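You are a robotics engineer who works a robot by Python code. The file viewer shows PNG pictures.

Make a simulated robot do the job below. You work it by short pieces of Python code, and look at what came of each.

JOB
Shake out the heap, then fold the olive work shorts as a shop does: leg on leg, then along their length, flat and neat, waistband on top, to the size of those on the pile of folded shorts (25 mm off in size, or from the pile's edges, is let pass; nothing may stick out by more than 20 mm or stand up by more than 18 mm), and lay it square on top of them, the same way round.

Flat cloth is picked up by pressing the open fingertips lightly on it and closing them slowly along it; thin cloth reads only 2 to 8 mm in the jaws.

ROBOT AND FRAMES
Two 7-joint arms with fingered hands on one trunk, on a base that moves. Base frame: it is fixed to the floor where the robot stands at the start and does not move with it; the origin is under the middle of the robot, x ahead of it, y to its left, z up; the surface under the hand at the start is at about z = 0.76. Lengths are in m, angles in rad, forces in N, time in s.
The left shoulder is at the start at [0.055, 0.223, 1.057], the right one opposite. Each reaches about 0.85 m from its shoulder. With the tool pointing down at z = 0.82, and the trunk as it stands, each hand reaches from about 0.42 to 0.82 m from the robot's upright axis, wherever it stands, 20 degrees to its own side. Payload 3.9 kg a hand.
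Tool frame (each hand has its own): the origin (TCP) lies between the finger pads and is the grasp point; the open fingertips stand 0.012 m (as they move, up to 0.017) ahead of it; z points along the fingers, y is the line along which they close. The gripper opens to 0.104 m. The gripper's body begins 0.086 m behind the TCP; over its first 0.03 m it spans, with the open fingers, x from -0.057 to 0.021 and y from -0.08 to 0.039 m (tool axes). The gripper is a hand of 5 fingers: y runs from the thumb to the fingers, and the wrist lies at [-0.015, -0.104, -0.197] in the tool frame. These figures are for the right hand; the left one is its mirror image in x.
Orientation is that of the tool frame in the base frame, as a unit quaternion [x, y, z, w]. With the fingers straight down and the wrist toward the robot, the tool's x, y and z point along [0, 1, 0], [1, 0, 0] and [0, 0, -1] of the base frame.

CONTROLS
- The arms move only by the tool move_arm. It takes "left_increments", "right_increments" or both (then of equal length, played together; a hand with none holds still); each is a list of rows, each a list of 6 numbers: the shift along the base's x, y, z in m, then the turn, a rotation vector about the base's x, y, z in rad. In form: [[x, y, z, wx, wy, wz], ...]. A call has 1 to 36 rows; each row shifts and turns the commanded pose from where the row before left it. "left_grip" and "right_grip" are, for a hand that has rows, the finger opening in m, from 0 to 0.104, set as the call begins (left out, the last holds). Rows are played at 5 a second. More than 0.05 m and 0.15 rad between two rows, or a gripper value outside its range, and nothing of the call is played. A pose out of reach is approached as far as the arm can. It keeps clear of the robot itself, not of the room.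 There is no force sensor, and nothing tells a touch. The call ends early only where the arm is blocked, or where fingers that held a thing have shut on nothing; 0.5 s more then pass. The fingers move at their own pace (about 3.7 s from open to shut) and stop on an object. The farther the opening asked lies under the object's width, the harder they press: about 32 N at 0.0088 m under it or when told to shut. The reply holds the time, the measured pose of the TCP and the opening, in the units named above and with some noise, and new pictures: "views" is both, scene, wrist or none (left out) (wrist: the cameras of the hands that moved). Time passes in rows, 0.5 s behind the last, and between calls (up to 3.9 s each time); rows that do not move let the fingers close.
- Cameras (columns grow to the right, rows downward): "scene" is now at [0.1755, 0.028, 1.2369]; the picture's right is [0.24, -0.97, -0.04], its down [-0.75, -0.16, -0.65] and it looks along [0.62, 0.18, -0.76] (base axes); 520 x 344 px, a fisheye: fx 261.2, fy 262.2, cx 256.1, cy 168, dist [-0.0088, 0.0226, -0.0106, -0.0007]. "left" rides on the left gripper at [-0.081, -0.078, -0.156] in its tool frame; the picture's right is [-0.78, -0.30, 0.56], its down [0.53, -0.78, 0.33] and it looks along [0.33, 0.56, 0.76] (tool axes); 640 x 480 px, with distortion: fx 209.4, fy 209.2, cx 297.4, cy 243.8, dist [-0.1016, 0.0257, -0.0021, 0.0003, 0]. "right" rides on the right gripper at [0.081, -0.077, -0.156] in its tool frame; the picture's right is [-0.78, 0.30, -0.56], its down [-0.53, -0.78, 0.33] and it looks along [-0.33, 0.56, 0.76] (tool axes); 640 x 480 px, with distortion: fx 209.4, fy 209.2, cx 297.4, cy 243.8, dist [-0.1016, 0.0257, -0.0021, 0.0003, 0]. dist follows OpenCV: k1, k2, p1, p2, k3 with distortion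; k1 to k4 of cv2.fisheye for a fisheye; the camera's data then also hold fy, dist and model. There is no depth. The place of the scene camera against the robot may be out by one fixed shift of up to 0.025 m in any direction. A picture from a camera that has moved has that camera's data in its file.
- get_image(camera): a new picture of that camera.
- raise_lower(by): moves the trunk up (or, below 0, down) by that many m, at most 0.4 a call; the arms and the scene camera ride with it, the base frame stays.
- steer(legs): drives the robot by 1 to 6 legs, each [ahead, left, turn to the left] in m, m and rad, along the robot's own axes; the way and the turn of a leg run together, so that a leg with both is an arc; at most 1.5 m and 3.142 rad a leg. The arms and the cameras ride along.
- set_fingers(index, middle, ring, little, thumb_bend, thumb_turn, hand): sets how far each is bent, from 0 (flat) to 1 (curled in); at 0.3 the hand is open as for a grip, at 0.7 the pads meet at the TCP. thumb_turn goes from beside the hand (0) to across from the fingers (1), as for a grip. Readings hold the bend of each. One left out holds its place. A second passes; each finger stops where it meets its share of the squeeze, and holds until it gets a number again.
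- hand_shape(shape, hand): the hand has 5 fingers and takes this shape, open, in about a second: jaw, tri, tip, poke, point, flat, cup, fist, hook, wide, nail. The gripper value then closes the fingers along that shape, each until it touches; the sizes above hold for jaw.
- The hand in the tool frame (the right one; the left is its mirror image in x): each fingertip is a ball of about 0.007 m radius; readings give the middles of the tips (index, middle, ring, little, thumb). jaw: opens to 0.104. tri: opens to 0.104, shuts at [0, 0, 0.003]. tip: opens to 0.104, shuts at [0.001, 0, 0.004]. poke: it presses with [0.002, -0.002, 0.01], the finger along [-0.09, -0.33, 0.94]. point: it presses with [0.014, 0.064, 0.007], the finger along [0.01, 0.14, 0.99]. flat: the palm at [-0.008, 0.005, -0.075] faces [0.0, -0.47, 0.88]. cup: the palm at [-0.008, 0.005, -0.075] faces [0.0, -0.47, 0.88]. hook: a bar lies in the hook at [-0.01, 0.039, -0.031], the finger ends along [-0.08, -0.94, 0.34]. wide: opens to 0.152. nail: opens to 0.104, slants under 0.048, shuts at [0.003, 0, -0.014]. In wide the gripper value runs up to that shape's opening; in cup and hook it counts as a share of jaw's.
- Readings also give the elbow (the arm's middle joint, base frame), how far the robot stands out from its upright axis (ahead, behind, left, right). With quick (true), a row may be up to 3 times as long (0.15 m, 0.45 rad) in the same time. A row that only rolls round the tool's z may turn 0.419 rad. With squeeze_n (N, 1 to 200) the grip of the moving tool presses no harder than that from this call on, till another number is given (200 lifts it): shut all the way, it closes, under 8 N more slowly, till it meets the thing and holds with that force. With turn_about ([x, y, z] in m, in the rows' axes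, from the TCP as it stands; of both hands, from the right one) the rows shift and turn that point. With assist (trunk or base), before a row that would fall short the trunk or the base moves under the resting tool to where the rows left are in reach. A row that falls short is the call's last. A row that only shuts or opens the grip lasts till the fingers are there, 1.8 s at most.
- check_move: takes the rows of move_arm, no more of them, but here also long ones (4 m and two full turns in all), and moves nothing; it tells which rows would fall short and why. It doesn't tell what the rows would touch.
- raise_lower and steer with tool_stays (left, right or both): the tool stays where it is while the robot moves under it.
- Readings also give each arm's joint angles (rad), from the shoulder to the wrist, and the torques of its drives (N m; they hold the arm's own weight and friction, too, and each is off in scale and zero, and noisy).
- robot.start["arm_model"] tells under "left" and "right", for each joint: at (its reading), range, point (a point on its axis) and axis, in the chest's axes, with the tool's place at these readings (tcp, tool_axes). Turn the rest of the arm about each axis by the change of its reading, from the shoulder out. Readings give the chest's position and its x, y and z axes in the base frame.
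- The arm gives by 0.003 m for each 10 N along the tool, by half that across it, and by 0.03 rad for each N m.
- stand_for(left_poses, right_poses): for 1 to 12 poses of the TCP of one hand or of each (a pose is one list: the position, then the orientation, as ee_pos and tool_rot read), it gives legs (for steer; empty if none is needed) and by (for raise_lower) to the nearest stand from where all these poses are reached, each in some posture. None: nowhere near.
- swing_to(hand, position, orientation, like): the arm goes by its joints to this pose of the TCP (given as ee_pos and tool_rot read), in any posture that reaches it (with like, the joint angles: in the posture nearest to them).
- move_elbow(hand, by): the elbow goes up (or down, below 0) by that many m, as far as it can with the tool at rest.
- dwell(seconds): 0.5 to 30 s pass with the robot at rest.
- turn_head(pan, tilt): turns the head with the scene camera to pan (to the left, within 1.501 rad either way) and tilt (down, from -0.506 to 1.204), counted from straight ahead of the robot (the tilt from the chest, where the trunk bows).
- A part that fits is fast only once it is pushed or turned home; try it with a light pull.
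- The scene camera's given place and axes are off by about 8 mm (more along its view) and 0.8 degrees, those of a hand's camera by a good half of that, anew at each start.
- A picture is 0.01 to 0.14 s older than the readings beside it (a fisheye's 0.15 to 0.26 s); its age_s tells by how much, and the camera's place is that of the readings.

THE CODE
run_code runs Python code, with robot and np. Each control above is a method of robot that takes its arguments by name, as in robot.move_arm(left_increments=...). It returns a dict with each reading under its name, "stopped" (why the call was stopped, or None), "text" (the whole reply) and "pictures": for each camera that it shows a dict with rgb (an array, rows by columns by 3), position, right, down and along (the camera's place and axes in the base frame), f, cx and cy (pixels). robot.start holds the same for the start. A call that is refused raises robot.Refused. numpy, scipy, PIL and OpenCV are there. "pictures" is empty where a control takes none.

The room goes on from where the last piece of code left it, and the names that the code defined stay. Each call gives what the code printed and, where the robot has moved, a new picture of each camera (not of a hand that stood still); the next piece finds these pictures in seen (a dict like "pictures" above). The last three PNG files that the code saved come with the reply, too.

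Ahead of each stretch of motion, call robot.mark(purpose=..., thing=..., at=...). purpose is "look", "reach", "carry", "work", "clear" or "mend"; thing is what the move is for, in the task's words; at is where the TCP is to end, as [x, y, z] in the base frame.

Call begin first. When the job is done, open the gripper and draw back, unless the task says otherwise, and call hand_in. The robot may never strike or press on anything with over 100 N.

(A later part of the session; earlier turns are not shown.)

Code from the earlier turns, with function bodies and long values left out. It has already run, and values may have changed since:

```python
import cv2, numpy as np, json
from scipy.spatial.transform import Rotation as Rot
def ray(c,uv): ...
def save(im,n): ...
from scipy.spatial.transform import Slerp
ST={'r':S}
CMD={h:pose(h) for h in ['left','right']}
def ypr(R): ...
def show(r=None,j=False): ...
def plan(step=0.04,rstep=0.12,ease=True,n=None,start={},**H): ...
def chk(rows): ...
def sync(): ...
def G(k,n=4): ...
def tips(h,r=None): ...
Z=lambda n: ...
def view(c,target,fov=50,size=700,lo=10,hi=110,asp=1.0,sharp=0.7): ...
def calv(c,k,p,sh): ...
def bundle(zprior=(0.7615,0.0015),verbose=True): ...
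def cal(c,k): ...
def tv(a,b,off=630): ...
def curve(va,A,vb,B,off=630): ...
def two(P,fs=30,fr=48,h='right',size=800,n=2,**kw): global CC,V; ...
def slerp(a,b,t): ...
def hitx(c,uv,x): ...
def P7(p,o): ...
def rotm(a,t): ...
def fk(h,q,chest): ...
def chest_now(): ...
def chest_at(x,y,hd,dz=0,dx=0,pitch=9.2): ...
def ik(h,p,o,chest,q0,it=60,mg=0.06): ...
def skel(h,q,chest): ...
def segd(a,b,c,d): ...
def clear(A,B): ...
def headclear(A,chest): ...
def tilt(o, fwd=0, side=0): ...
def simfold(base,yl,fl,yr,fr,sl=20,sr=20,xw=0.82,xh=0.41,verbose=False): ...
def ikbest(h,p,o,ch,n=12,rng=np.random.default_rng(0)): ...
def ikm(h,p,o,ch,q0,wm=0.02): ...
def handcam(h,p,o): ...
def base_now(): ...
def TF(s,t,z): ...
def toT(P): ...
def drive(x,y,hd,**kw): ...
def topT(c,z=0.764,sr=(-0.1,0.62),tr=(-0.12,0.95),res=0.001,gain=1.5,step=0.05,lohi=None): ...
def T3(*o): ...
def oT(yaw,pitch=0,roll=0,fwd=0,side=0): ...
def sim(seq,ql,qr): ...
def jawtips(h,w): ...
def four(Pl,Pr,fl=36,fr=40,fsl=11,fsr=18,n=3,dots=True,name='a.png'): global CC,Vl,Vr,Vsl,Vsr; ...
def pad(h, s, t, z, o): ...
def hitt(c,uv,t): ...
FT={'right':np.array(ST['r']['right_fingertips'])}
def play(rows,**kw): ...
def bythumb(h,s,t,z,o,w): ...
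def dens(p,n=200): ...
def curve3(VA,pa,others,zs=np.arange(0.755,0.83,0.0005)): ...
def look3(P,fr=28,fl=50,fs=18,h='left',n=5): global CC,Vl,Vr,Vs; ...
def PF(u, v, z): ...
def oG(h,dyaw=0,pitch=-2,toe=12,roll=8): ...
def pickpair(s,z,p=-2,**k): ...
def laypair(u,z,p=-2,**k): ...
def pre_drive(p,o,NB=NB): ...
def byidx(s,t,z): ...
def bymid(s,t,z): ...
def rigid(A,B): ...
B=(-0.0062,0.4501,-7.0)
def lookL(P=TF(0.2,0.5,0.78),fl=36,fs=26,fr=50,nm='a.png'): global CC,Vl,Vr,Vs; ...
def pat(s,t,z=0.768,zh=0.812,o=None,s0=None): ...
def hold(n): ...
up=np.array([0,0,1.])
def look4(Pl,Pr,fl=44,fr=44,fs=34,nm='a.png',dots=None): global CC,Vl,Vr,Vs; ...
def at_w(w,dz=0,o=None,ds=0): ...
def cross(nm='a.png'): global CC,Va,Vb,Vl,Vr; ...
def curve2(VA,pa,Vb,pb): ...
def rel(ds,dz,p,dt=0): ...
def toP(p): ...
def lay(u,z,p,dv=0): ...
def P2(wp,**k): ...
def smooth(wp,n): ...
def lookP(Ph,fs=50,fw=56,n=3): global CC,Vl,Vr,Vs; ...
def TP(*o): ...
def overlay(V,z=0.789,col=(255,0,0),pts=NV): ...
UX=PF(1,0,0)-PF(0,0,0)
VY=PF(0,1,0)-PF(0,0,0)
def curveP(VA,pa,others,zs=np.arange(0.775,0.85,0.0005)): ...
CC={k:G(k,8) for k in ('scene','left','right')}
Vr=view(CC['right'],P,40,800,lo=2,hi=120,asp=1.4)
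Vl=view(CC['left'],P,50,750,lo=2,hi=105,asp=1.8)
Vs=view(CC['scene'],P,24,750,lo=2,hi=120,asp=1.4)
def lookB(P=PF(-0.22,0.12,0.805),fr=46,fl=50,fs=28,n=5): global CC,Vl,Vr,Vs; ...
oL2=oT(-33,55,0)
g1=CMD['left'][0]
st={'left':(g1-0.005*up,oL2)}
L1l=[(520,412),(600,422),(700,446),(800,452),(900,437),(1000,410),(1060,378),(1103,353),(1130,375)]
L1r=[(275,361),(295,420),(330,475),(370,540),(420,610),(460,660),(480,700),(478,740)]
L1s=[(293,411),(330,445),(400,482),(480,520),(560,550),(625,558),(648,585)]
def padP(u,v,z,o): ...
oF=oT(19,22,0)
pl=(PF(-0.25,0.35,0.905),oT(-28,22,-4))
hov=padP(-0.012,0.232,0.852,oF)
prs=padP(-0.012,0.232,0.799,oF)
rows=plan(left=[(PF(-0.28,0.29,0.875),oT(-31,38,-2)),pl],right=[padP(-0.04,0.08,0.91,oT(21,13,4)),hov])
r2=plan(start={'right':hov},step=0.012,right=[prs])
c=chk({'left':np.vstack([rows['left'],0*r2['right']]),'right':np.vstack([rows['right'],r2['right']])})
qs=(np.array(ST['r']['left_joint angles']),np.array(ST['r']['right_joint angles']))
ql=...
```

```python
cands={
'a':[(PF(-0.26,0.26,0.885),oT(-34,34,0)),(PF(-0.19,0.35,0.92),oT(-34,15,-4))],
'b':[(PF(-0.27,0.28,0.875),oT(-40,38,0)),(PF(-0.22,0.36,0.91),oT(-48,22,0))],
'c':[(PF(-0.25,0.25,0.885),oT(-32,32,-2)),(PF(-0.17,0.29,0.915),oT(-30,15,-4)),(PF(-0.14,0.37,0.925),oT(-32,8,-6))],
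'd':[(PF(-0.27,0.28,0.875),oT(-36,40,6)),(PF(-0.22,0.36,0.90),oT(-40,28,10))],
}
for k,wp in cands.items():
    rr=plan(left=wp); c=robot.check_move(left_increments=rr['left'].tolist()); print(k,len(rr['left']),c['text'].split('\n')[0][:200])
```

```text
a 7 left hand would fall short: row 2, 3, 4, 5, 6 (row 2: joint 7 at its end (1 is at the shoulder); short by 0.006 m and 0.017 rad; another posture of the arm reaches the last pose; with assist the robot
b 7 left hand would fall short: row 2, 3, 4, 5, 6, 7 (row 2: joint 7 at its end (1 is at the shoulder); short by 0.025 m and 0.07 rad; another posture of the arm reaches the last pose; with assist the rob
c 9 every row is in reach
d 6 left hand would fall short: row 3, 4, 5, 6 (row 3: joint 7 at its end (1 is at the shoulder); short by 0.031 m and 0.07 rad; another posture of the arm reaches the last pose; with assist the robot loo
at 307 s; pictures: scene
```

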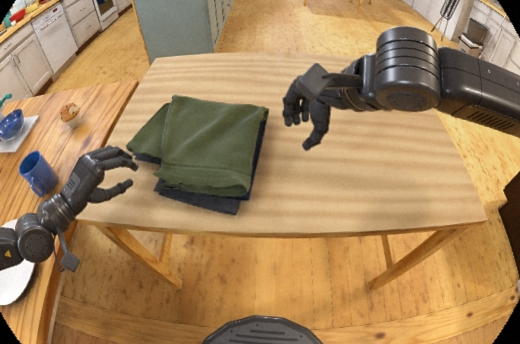

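```python
pl=cands['c'][-1]
p_r=CMD['right'][0]
wr=[(0.67*p_r+0.33*hov[0]+0.02*up,oT(23,9,6)),(0.25*p_r+0.75*hov[0]+0.02*up,oT(21,17,2)),hov]
rows=plan(left=cands['c'],right=wr)
c=chk({'left':np.vstack([rows['left'],0*r2['right']]),'right':np.vstack([rows['right'],r2['right']])}); print(len(rows['left']))
qs=(np.array(ST['r']['left_joint angles']),np.array(ST['r']['right_joint angles']))
sim([(B,a_,b_) for a_,b_ in zip(cands['c'],wr)],*qs)
if 'every row' in c['text']:
    robot.mark(purpose='work',thing='olive shorts on the pile: pat the fold flat',at=list(map(float,prs[0])))
    ST['r']=robot.hand_shape(shape='flat',hand='right')
    play({'left':np.vstack([rows['left'],0*r2['right']]),'right':np.vstack([rows['right'],r2['right']])})
    show(j=True); print(np.array([toP(p) for p in tips('right')]).round(4))
    lookB(P=PF(-0.12,0.15,0.805),fr=50,fl=60,fs=36,n=4)
```

```text
every row is in reach
left fingertips at the last pose, as now bent (base frame): [[0.637, 0.795, 0.923], [0.647, 0.808, 0.921], [0.657, 0.823, 0.923], [0.667, 0.834, 0.934], [0.612, 0.82, 0.918]]
right fingertips at the last pose, as now bent (base frame): [[0.649, 0.646, 0.746], [0.653, 0.629, 0.747], [0.656, 0.613, 0.749], [0.659, 0.599, 0.762], [0.6, 0.626, 0.727]]
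11
(-0.0062, 0.4501, -7.0) L 0.000 0.35 R 0.000 0.68 clr 0.191 head 0.283 0.196 elbz 1.08 1.08
(-0.0062, 0.4501, -7.0) L 0.001 0.03 R 0.000 0.36 clr 0.111 head 0.368 0.215 elbz 1.06 1.02
(-0.0062, 0.4501, -7.0) L 0.000 0.39 R 0.000 0.09 clr 0.133 head 0.370 0.177 elbz 1.07 0.97
t 314.4 stopped None base [-0.0062, 0.45, -0.122] chest [0.0142, 0.4532, 1.0656]
left [0.6268, 0.8096, 0.9233] [-34.9   7.8  -6.1] w 0.0208 err [ 1.6 -2.2 -1.7]
   q [2.07, 1.222, -1.909, 1.319, -0.993, 0.925, 2.608] tq [10.94, -6.17, 9.84, -0.46, 0.25, -0.67, 0.0] elb [0.239, 0.951, 1.098] bend [0.62, 0.62, 0.62, 0.63, 0.62, 1.0]
right [0.6266, 0.6333, 0.7423] [15.4 22.4 -0.2] w 0.096 err [ 2.5 -1.3  0.7]
   q [1.339, -0.321, -1.62, 0.89, 0.218, -0.878, 1.333] tq [13.47, -2.25, 3.09, 0.1, 0.94, 0.0, -0.08] elb [0.319, 0.312, 0.944] bend [0.0, 0.0, 0.0, 0.0, 0.7, 0.0]
[[-0.0325  0.2464  0.8038]
 [-0.0104  0.2318  0.8023]
 [-0.0099  0.2076  0.8032]
 [-0.0207  0.176   0.8056]
 [-0.0846  0.2491  0.8076]]
at 315 s; pictures: scene, right, left, a.png, b.png, c.png
```

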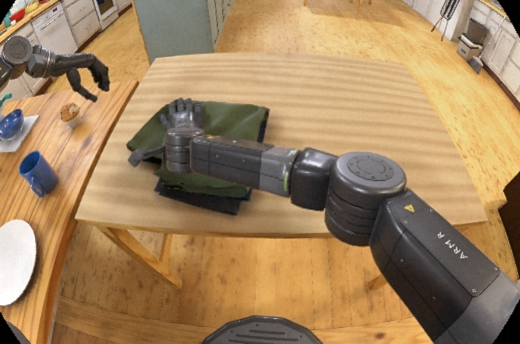

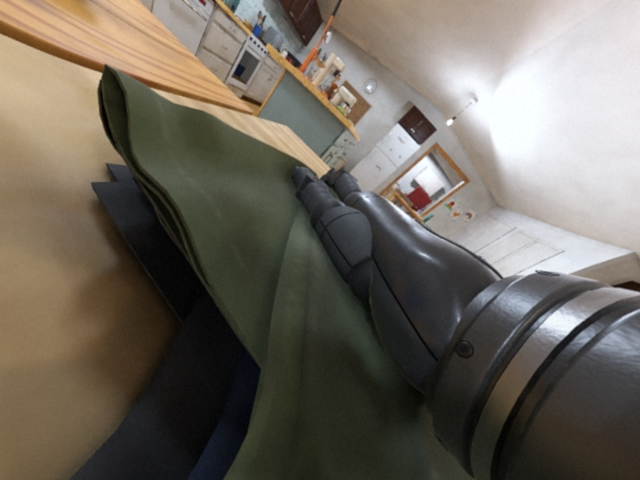

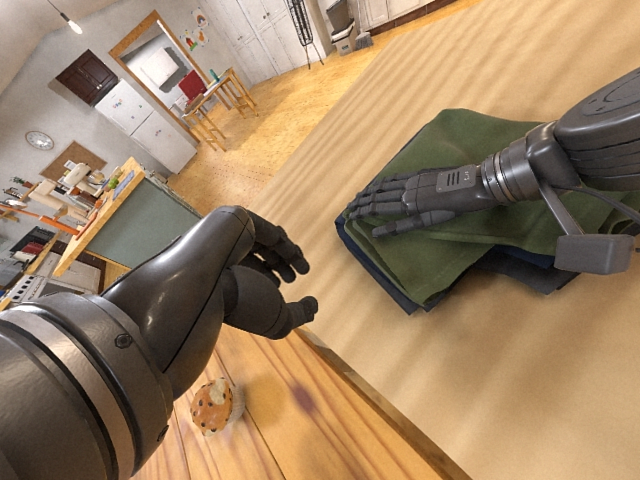

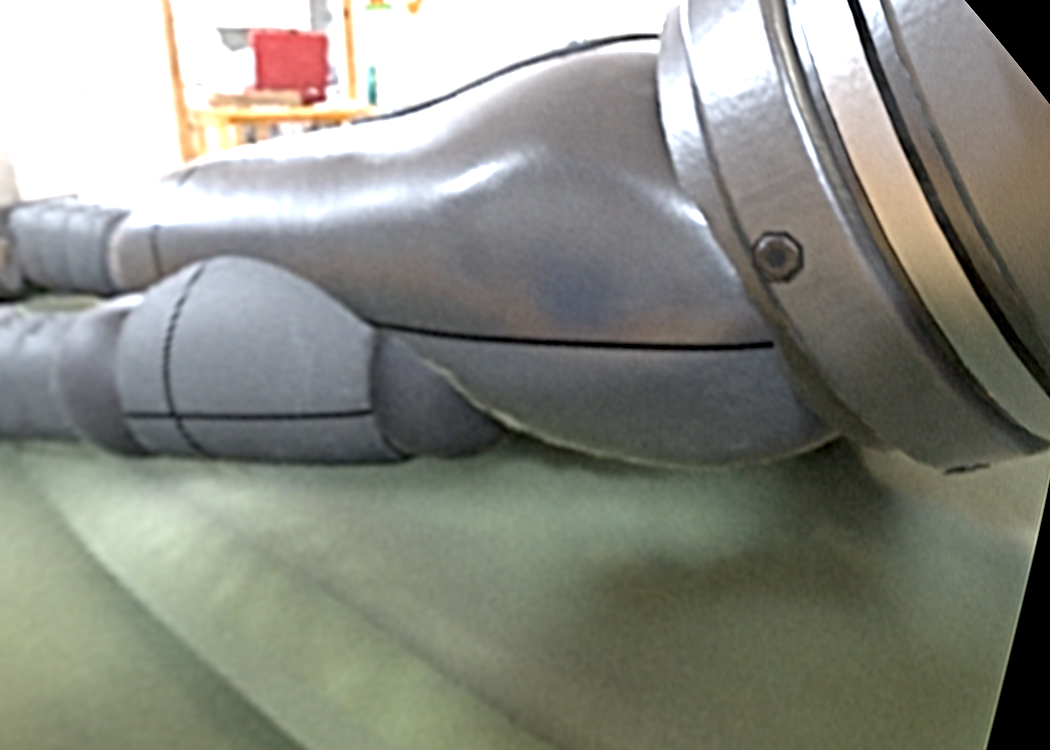

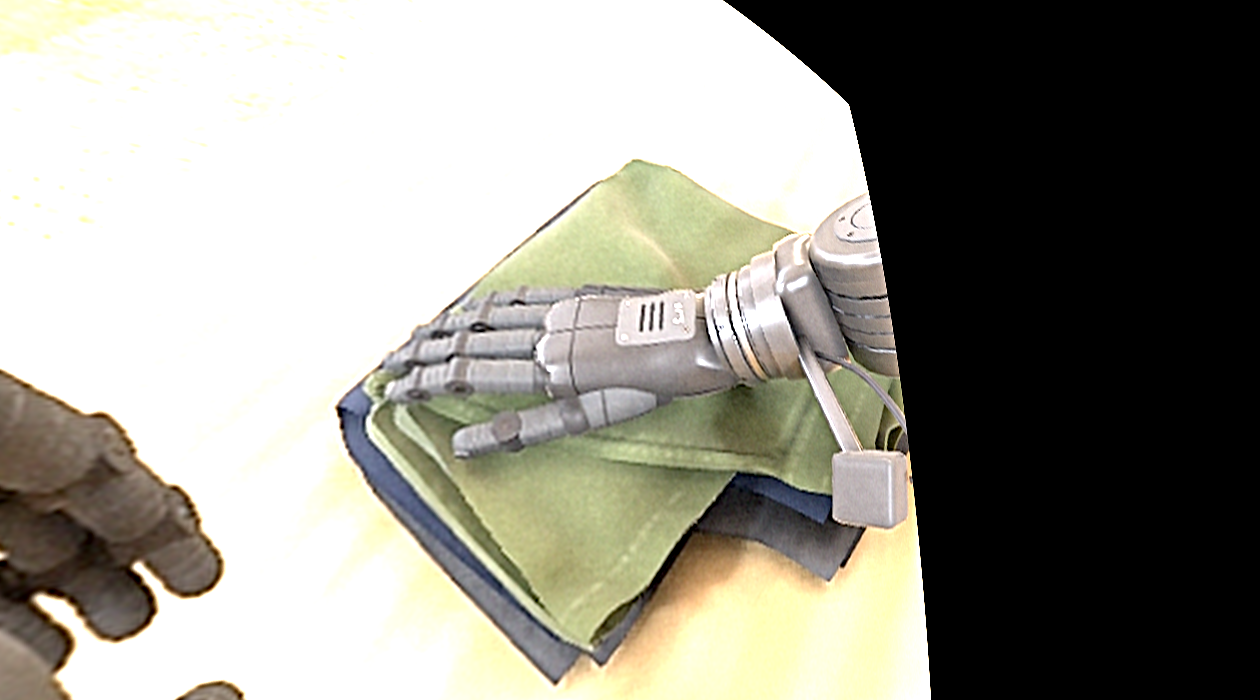

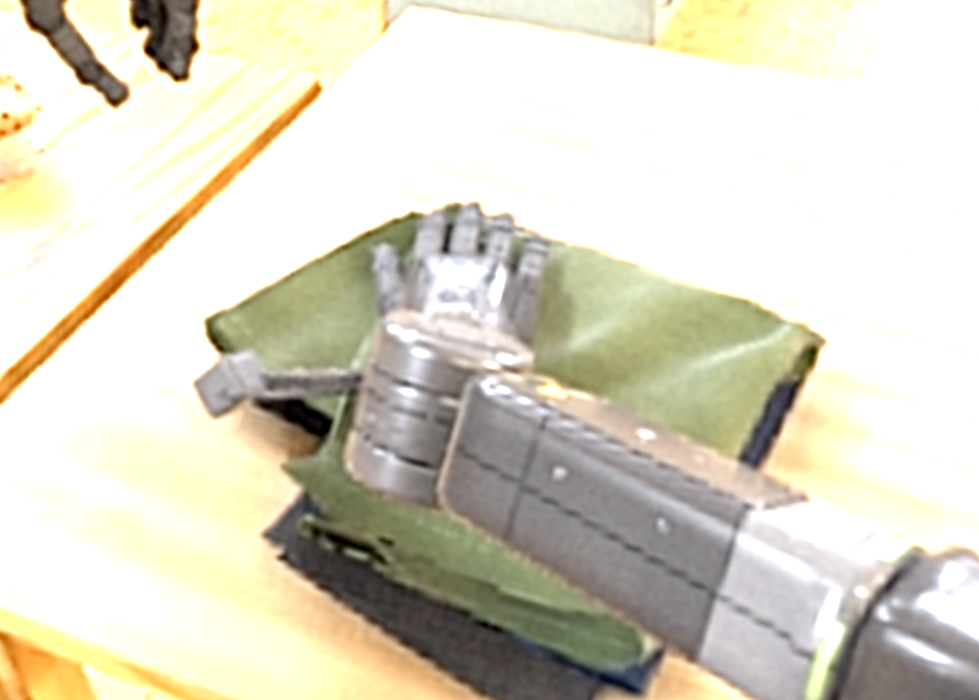

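```python
def patP(st,u,v,z,o,zh=0.842):
    p0,o0=st; u_=p0+0.04*up; hv=padP(u,v,zh,o); pr=padP(u,v,z,o)
    om=Slerp([0,1],Rot.concatenate([o0,o]))(0.5)
    return plan(step=0.018,start={'right':st},right=[(u_+0.06*(hv[0]-u_),o0),(0.5*(u_+hv[0])+0.009*up,om),(hv[0]-0.006*up,o),pr])['right'],pr
robot.mark(purpose='work',thing='olive shorts on the pile: pat the fold flat',at=list(map(float,padP(-0.018,0.028,0.797,oF)[0])))
seq=[np.r_[-0.003*up,0,0,0][None],hold(2)]; st=(CMD['right'][0]-0.003*up,oF)
for u_,v_ in ((-0.014,0.163),(-0.016,0.095),(-0.02,0.028)):
    rr,st=patP(st,u_,v_,0.797,oF); seq+= [rr,hold(3)]
allr=np.vstack(seq); print(len(allr))
n1=len(seq[0])+len(seq[1])+len(seq[2])+len(seq[3])+len(seq[4])+1
play({'right':allr[:n1]}); show(); print(np.array([toP(p) for p in tips('right')]).round(4))
cc=G('scene',2); Vx=view(cc,PF(-0.12,0.15,0.805),36,600,lo=2,hi=125,asp=1.4); save(overlay(Vx),'d.png')
play({'right':allr[n1+2:-1]}); show(); print(np.array([toP(p) for p in tips('right')]).round(4))
lookB(P=PF(-0.12,0.15,0.805),fr=60,fl=44,fs=36,n=4); save(overlay(Vs),'c.png')
```

```text
45
t 321.0 stopped None base [-0.0062, 0.45, -0.122] chest [0.0138, 0.4525, 1.0655]
left [0.6268, 0.8093, 0.9234] [-34.9   7.6  -6.2] w 0.0208 err [ 1.6 -2.5 -1.6]
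right [0.5897, 0.5014, 0.743] [15.5 22.8 -0.1] w 0.0 err [ 2.  -1.1  3.4]
[[-0.0372  0.1101  0.8057]
 [-0.0159  0.0955  0.8057]
 [-0.0148  0.0706  0.8044]
 [-0.0255  0.039   0.8066]
 [-0.0906  0.1116  0.8092]]
t 324.6 stopped None base [-0.0062, 0.4501, -0.122] chest [0.014, 0.4522, 1.0652]
left [0.6268, 0.8094, 0.9234] [-34.9   7.6  -6.2] w 0.0208 err [ 1.6 -2.4 -1.6]
right [0.5701, 0.4367, 0.7427] [15.3 22.8 -0. ] w 0.0 err [ 2.2 -1.7  3.1]
[[-0.0392  0.0421  0.8064]
 [-0.0203  0.027   0.8073]
 [-0.0178  0.0018  0.8033]
 [-0.0292 -0.0283  0.8049]
 [-0.094   0.0443  0.8096]]
at 325 s; pictures: scene, right, a.png, b.png, c.png
```

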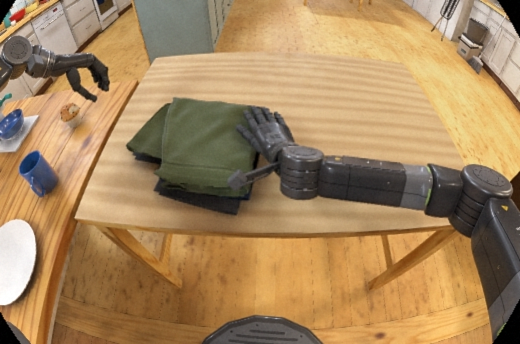

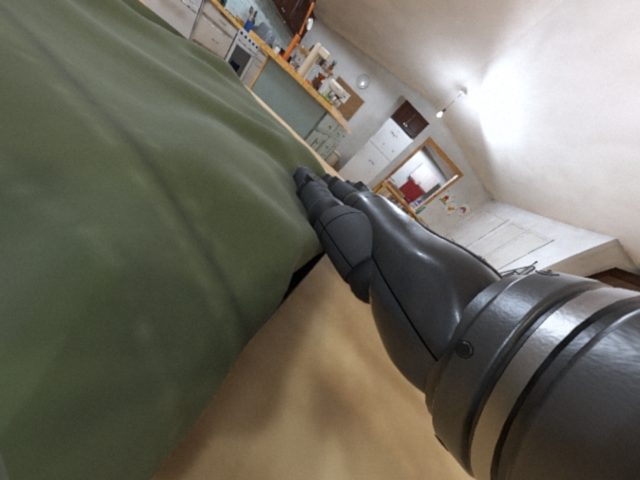

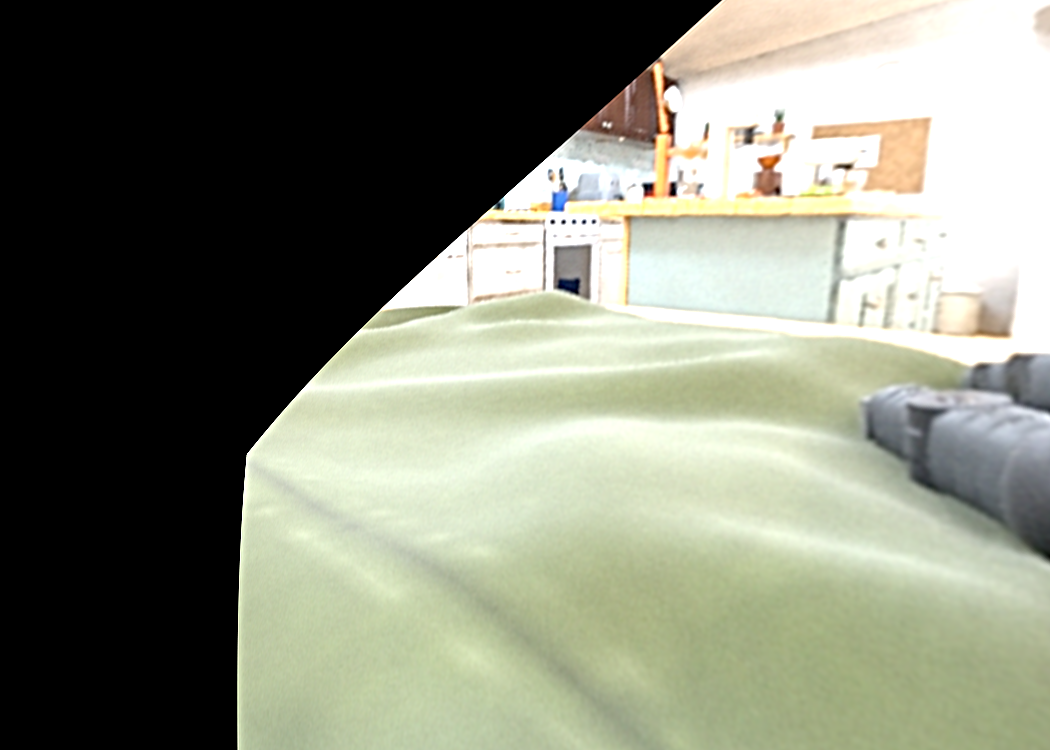

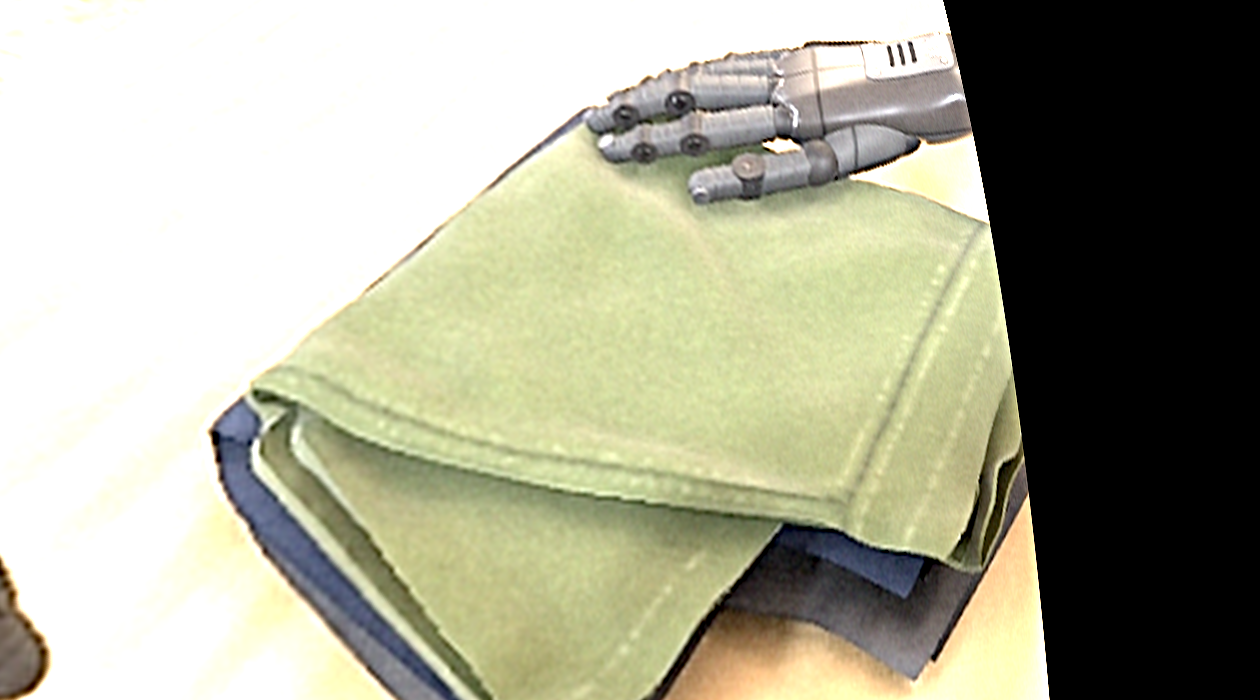

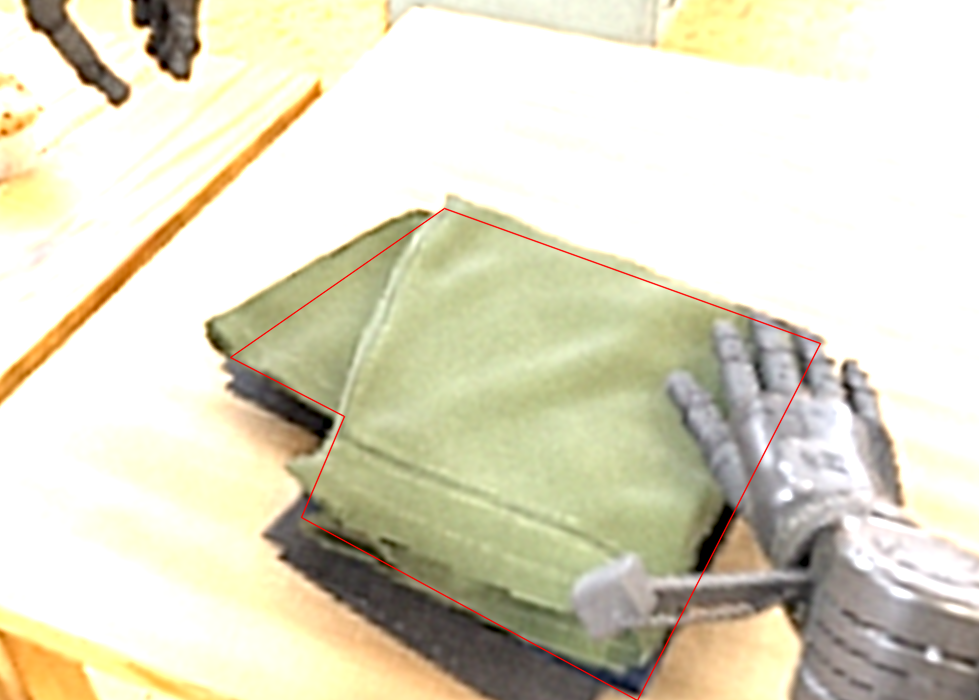

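```python
def hitv(V,uv,v):
    D=ray(V,uv); o=V['position']; k=(v-toP(o)[1])/(D@VY); return np.array([toP(p) for p in o+D*k[:,None]])
def hitu(V,uv,u):
    D=ray(V,uv); o=V['position']; k=(u-toP(o)[0])/(D@UX); return np.array([toP(p) for p in o+D*k[:,None]])
print('cam',toP(Vr['position']).round(3))
print(hitv(Vr,[(555,291),(470,308),(380,330)],0.235).round(3), hitv(Vr,[(400,308)],0.28).round(3), hitu(Vr,[(640,317),(760,331),(860,339)],-0.03).round(3))
oB=oT(62,20,0)
st0=CMD['right']
rA,stA=patP(st0,-0.238,0.004,0.795,oB,zh=0.845)
print(np.array([toP(stA[0]+oB.apply(q)) for q in FT['right']]).round(3), toP(stA[0]+oB.apply([0.081,-0.077,-0.156])).round(3))
oB2=oT(68,21,0)
rB,stB=patP(stA,-0.243,0.178,0.796,oB2,zh=0.845)
print(np.array([toP(stB[0]+oB2.apply(q)) for q in FT['right']]).round(3))
print(len(rA),len(rB)); c=chk({'right':np.vstack([rA,rB])[:36]})
```

```text
cam [-0.253 -0.006  0.853]
[[-0.027  0.235  0.819]
 [-0.08   0.235  0.815]
 [-0.126  0.235  0.81 ]] [[-0.091  0.28   0.812]] [[-0.03   0.177  0.813]
 [-0.03   0.12   0.814]
 [-0.03   0.084  0.815]]
[[-0.265  0.003  0.798]
 [-0.24   0.005  0.795]
 [-0.223 -0.01   0.796]
 [-0.209 -0.042  0.801]
 [-0.305 -0.033  0.805]] [-0.394 -0.176  0.861]
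[[-0.269  0.174  0.799]
 [-0.245  0.179  0.796]
 [-0.227  0.165  0.797]
 [-0.209  0.136  0.801]
 [-0.306  0.134  0.805]]
17 16
every row is in reach
right fingertips at the last pose, as now bent (base frame): [[0.454, 0.651, 0.798], [0.479, 0.65, 0.799], [0.495, 0.632, 0.796], [0.504, 0.6, 0.798], [0.408, 0.622, 0.803]]
at 325 s; pictures: scene
```

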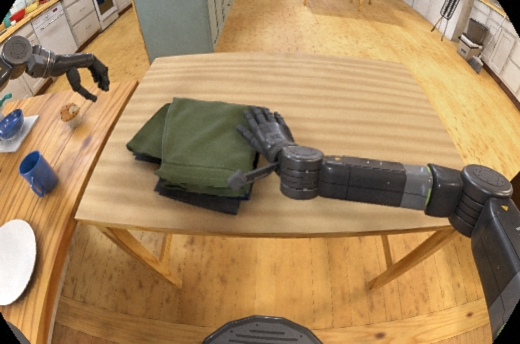

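```python
oB=oT(68,20,0)
p0,o0=CMD['right']; hv=padP(-0.229,0.002,0.845,oB); prA=padP(-0.229,0.002,0.7965,oB)
robot.mark(purpose='work',thing='waistband of the olive shorts: pat it flat',at=list(map(float,prA[0])))
rows=plan(step=0.024,right=[(p0+0.045*up-0.005*UX,o0),padP(-0.13,0.015,0.868,oT(45,20,0)),hv])
r2=plan(step=0.012,start={'right':hv},right=[prA])
rows={'right':np.vstack([rows['right'][:-1],rows['right'][-1:]+r2['right'][:1],r2['right'][1:],hold(3)])}
print(np.array([toP(prA[0]+oB.apply(q)) for q in FT['right']]).round(3)); c=chk(rows)
if 'every row' in c['text']: play(rows)
show(j=True); print(np.array([toP(p) for p in tips('right')]).round(4))
lookB(P=PF(-0.16,0.10,0.805),fr=36,fl=44,fs=36,n=4); save(overlay(Vs),'c.png')
```

```text
[[-0.255 -0.002  0.8  ]
 [-0.231  0.003  0.796]
 [-0.213 -0.011  0.798]
 [-0.195 -0.04   0.802]
 [-0.292 -0.042  0.806]]
every row is in reach
right fingertips at the last pose, as now bent (base frame): [[0.426, 0.477, 0.799], [0.451, 0.475, 0.8], [0.467, 0.457, 0.797], [0.476, 0.426, 0.8], [0.38, 0.447, 0.805]]
t 329.2 stopped None base [-0.0062, 0.4501, -0.122] chest [0.0142, 0.4515, 1.0649]
left [0.6268, 0.8094, 0.9236] [-34.9   7.8  -6.1] w 0.0208 err [ 1.6 -2.4 -1.4]
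   q [2.07, 1.223, -1.908, 1.314, -0.99, 0.929, 2.604] tq [10.94, -5.44, 9.71, -0.58, 0.32, -0.67, -0.09] elb [0.239, 0.951, 1.097] bend [0.62, 0.62, 0.62, 0.63, 0.62, 1.0]
right [0.401, 0.3955, 0.7428] [64.5 20.5 -0.1] w 0.0 err [ 1.  -2.   0.4]
   q [1.557, 0.782, -1.958, 2.065, 0.682, -0.223, 0.578] tq [13.1, 0.57, 4.72, 0.48, 0.23, -0.04, -0.06] elb [0.237, -0.021, 1.01] bend [0.0, 0.0, 0.0, 0.0, 0.7, 0.0]
[[-0.2544 -0.005   0.8013]
 [-0.2293  0.002   0.8055]
 [-0.2111 -0.013   0.801 ]
 [-0.1936 -0.0417  0.8027]
 [-0.2927 -0.0446  0.8054]]
at 329 s; pictures: scene, right, a.png, b.png, c.png
```

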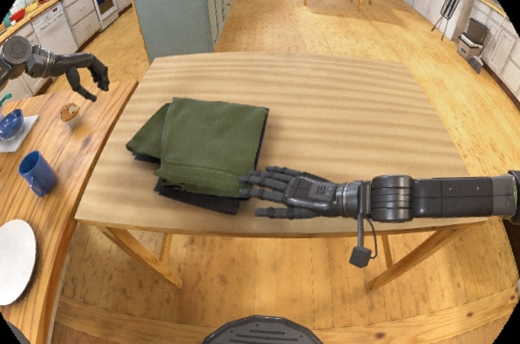

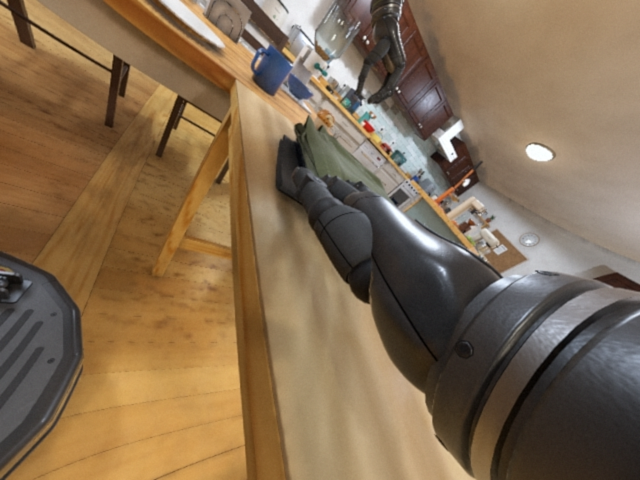

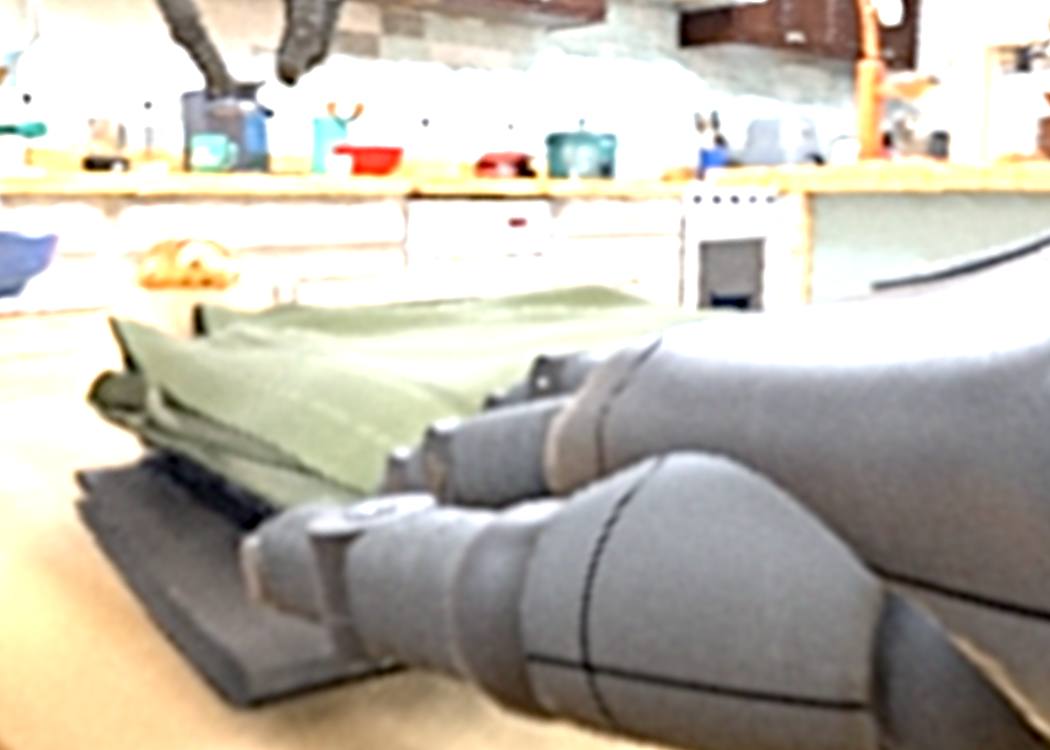

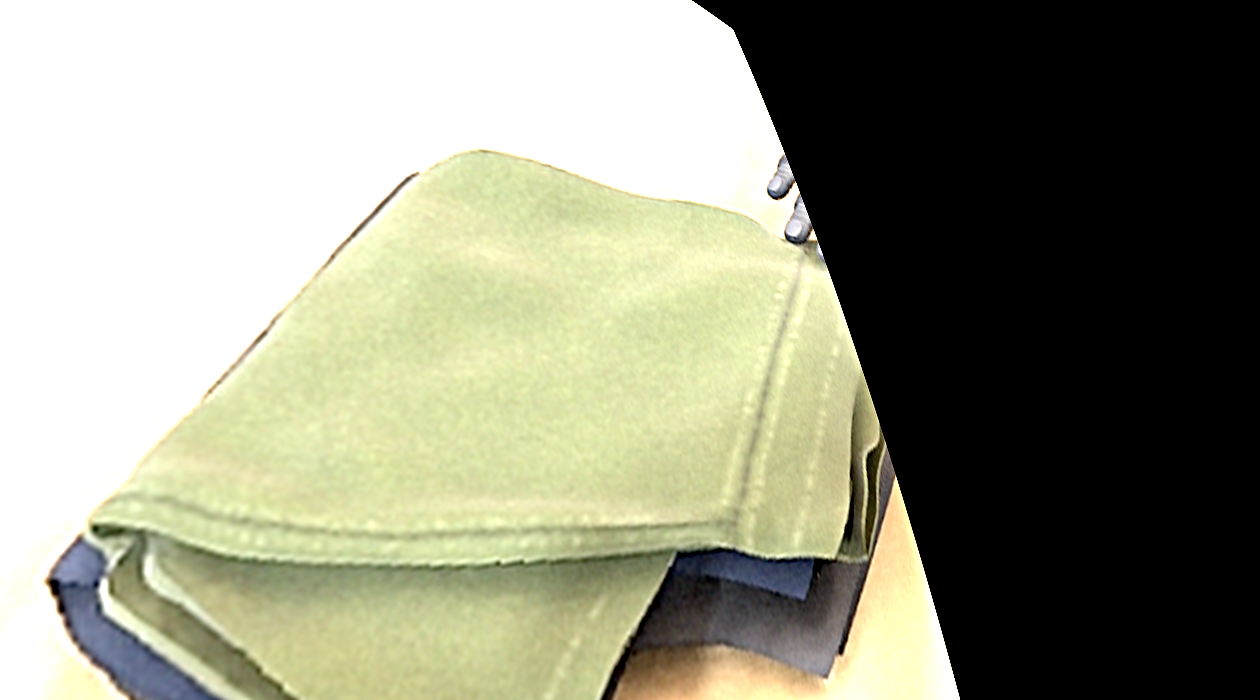

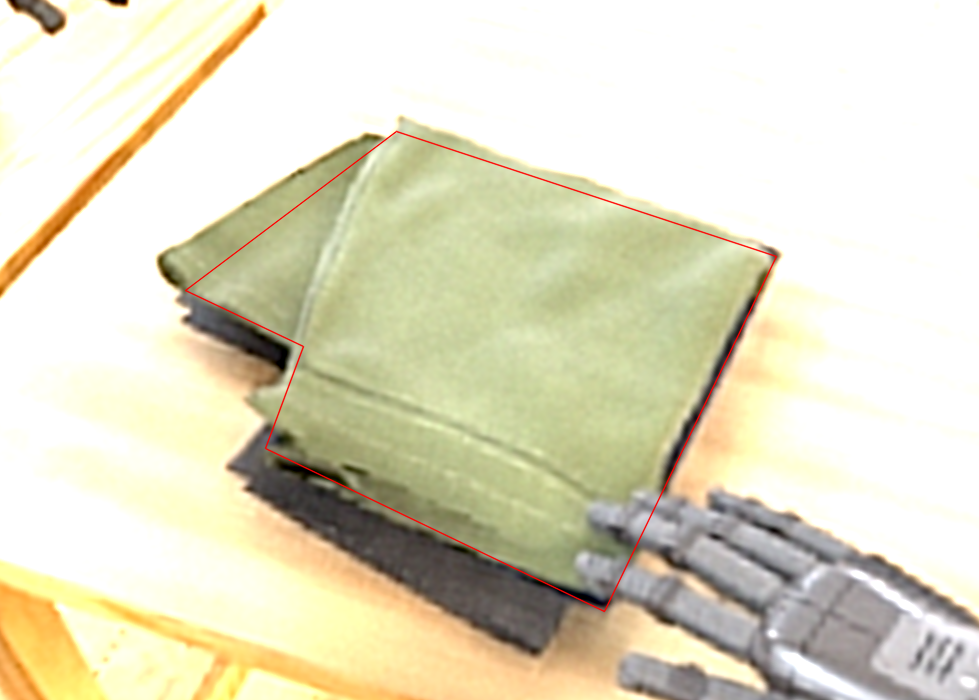

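```python
oB2=oT(70,21,0)
st=(CMD['right'][0]-0.003*up,oB)
prB=padP(-0.235,0.178,0.7965,oB2); hv=padP(-0.235,0.178,0.842,oB2)
robot.mark(purpose='work',thing='waistband of the olive shorts: pat it flat',at=list(map(float,prB[0])))
r1_=plan(step=0.022,start={'right':st},right=[(st[0]+0.045*up,oB),padP(-0.233,0.09,0.858,oB2),hv])['right']
r2_=plan(step=0.012,start={'right':hv},right=[prB])['right']
rows={'right':np.vstack([np.r_[-0.003*up,0,0,0][None],hold(4),r1_[:-1],r1_[-1:]+r2_[:1],r2_[1:],hold(4)])}; print(len(rows['right']))
c=chk(rows)
if 'every row' in c['text']: play(rows)
show(j=True); print(np.array([toP(p) for p in tips('right')]).round(4))
lookB(P=PF(-0.18,0.10,0.805),fr=60,fl=44,fs=36,n=4); save(overlay(Vs),'c.png')
```

```text
26
every row is in reach
right fingertips at the last pose, as now bent (base frame): [[0.461, 0.647, 0.797], [0.487, 0.648, 0.801], [0.502, 0.631, 0.797], [0.514, 0.599, 0.799], [0.416, 0.617, 0.803]]
t 334.9 stopped None base [-0.0062, 0.4501, -0.122] chest [0.014, 0.4522, 1.0652]
left [0.6267, 0.8094, 0.9237] [-34.9   7.8  -6.1] w 0.0208 err [ 1.5 -2.4 -1.3]
   q [2.07, 1.223, -1.909, 1.316, -0.991, 0.927, 2.606] tq [10.81, -5.93, 9.77, -0.83, 0.28, -0.67, -0.01] elb [0.239, 0.951, 1.097] bend [0.62, 0.62, 0.62, 0.63, 0.62, 1.0]
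right [0.4409, 0.5681, 0.7435] [67.  21.8 -0.8] w 0.0 err [ 1.8 -1.   2.8]
   q [1.459, 0.267, -1.81, 1.74, 0.6, -0.379, 0.744] tq [12.98, 0.66, 3.38, -0.22, 0.67, -0.66, 0.09] elb [0.323, 0.12, 0.97] bend [0.0, 0.0, 0.0, 0.0, 0.7, 0.0]
[[-0.2602  0.1709  0.8019]
 [-0.2369  0.1792  0.8013]
 [-0.2158  0.1649  0.8034]
 [-0.1976  0.1367  0.8066]
 [-0.2974  0.1298  0.8065]]
at 335 s; pictures: scene, right, a.png, b.png, c.png
```

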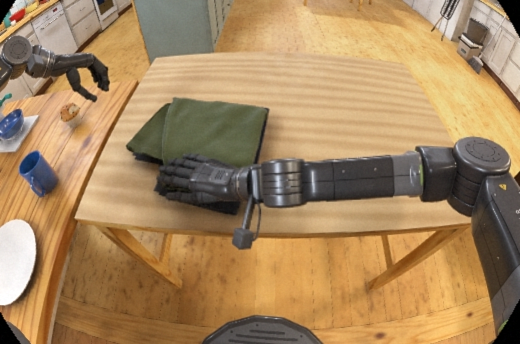

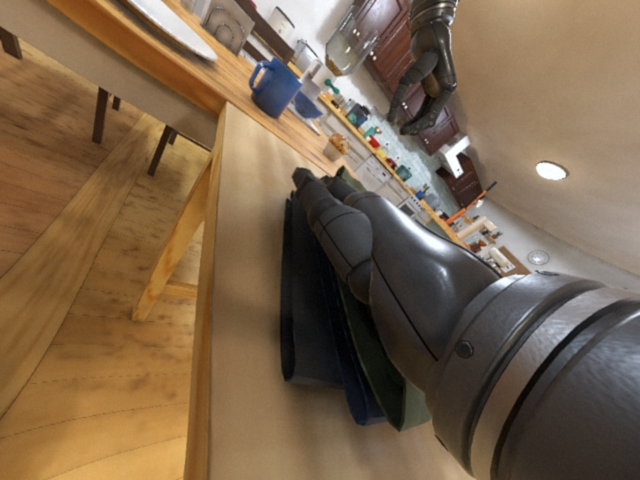

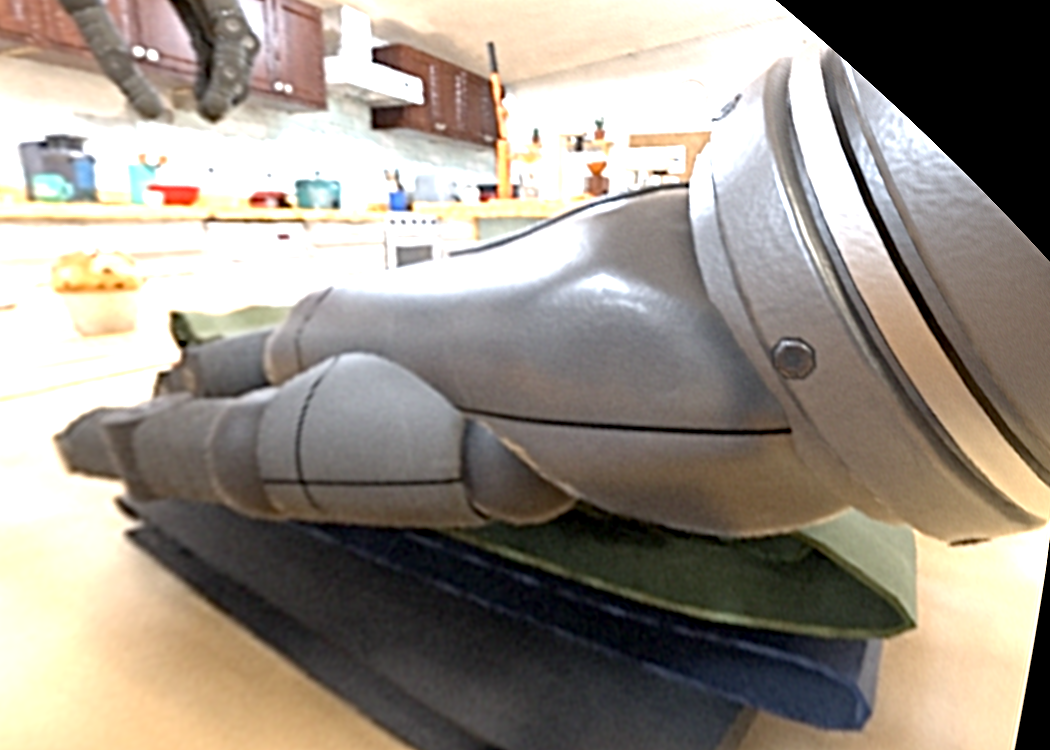

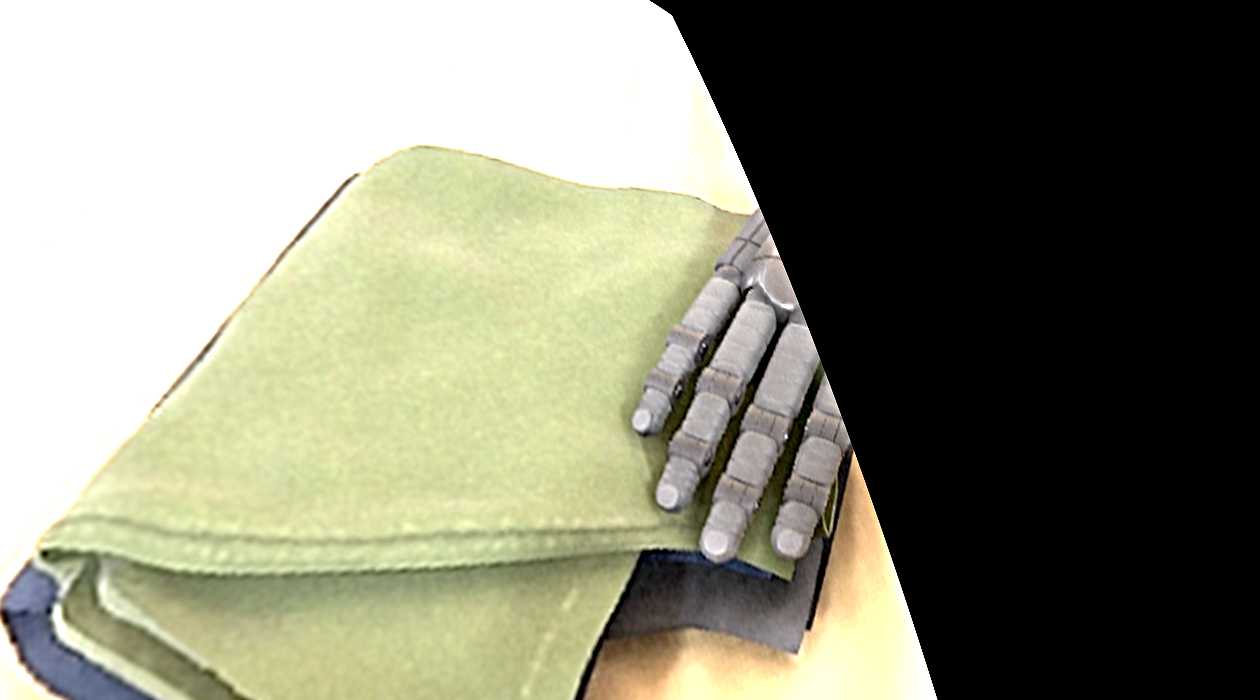

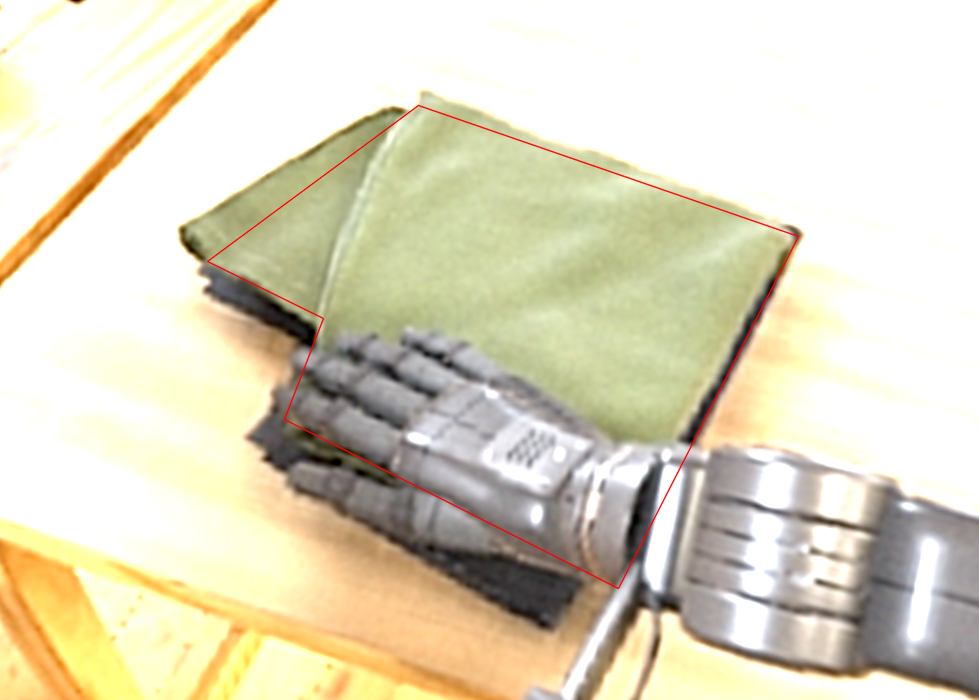

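```python
oE=oT(28,20,0); pe=padP(-0.125,-0.17,0.835,oE)
robot.mark(purpose='clear',thing='folded olive shorts on the pile',at=list(map(float,pe[0])))
p0,o0=CMD['right']
rows=plan(step=0.032,right=[(p0+0.05*up-0.004*VY,o0),padP(-0.2,0.02,0.875,oT(52,20,0)),padP(-0.14,-0.13,0.855,oT(33,20,0)),pe]); print(len(rows['right']))
c=chk(rows)
if 'every row' in c['text']: play(rows)
show(j=True)
CC={k:G(k,10) for k in ('scene','left','right')}
Vr=view(CC['right'],PF(-0.17,0.09,0.80),30,700,lo=2,hi=115,asp=2.0); Vl=view(CC['left'],PF(-0.13,0.15,0.80),52,850,lo=2,hi=125,asp=1.4); Vs=view(CC['scene'],PF(-0.14,0.14,0.80),36,850,lo=2,hi=130,asp=1.4)
save(Vr['rgb'],'a.png'); save(Vl['rgb'],'b.png'); save(overlay(Vs),'c.png')
```

```text
14
every row is in reach
right fingertips at the last pose, as now bent (base frame): [[0.491, 0.299, 0.835], [0.511, 0.284, 0.833], [0.511, 0.259, 0.835], [0.498, 0.229, 0.839], [0.438, 0.307, 0.842]]
t 338.2 stopped None base [-0.0062, 0.4501, -0.122] chest [0.014, 0.4512, 1.0654]
left [0.6269, 0.8093, 0.9235] [-34.9   7.6  -6.2] w 0.0208 err [ 1.7 -2.5 -1.5]
   q [2.068, 1.222, -1.908, 1.312, -0.988, 0.929, 2.601] tq [10.9, -6.15, 9.78, -0.51, 0.23, -0.75, -0.01] elb [0.239, 0.951, 1.097] bend [0.62, 0.62, 0.62, 0.63, 0.62, 1.0]
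right [0.4209, 0.254, 0.7789] [24.4 19.7  0.2] w 0.0 err [ 0.4 -2.1 -2. ]
   q [1.318, 1.157, -1.639, 2.325, 0.237, -0.716, 1.175] tq [11.23, 2.62, 6.86, 1.31, -0.81, 0.38, -0.08] elb [0.125, -0.082, 0.999] bend [0.0, 0.0, 0.0, 0.01, 0.7, 0.0]
at 338 s; pictures: scene, right, a.png, b.png, c.png
```

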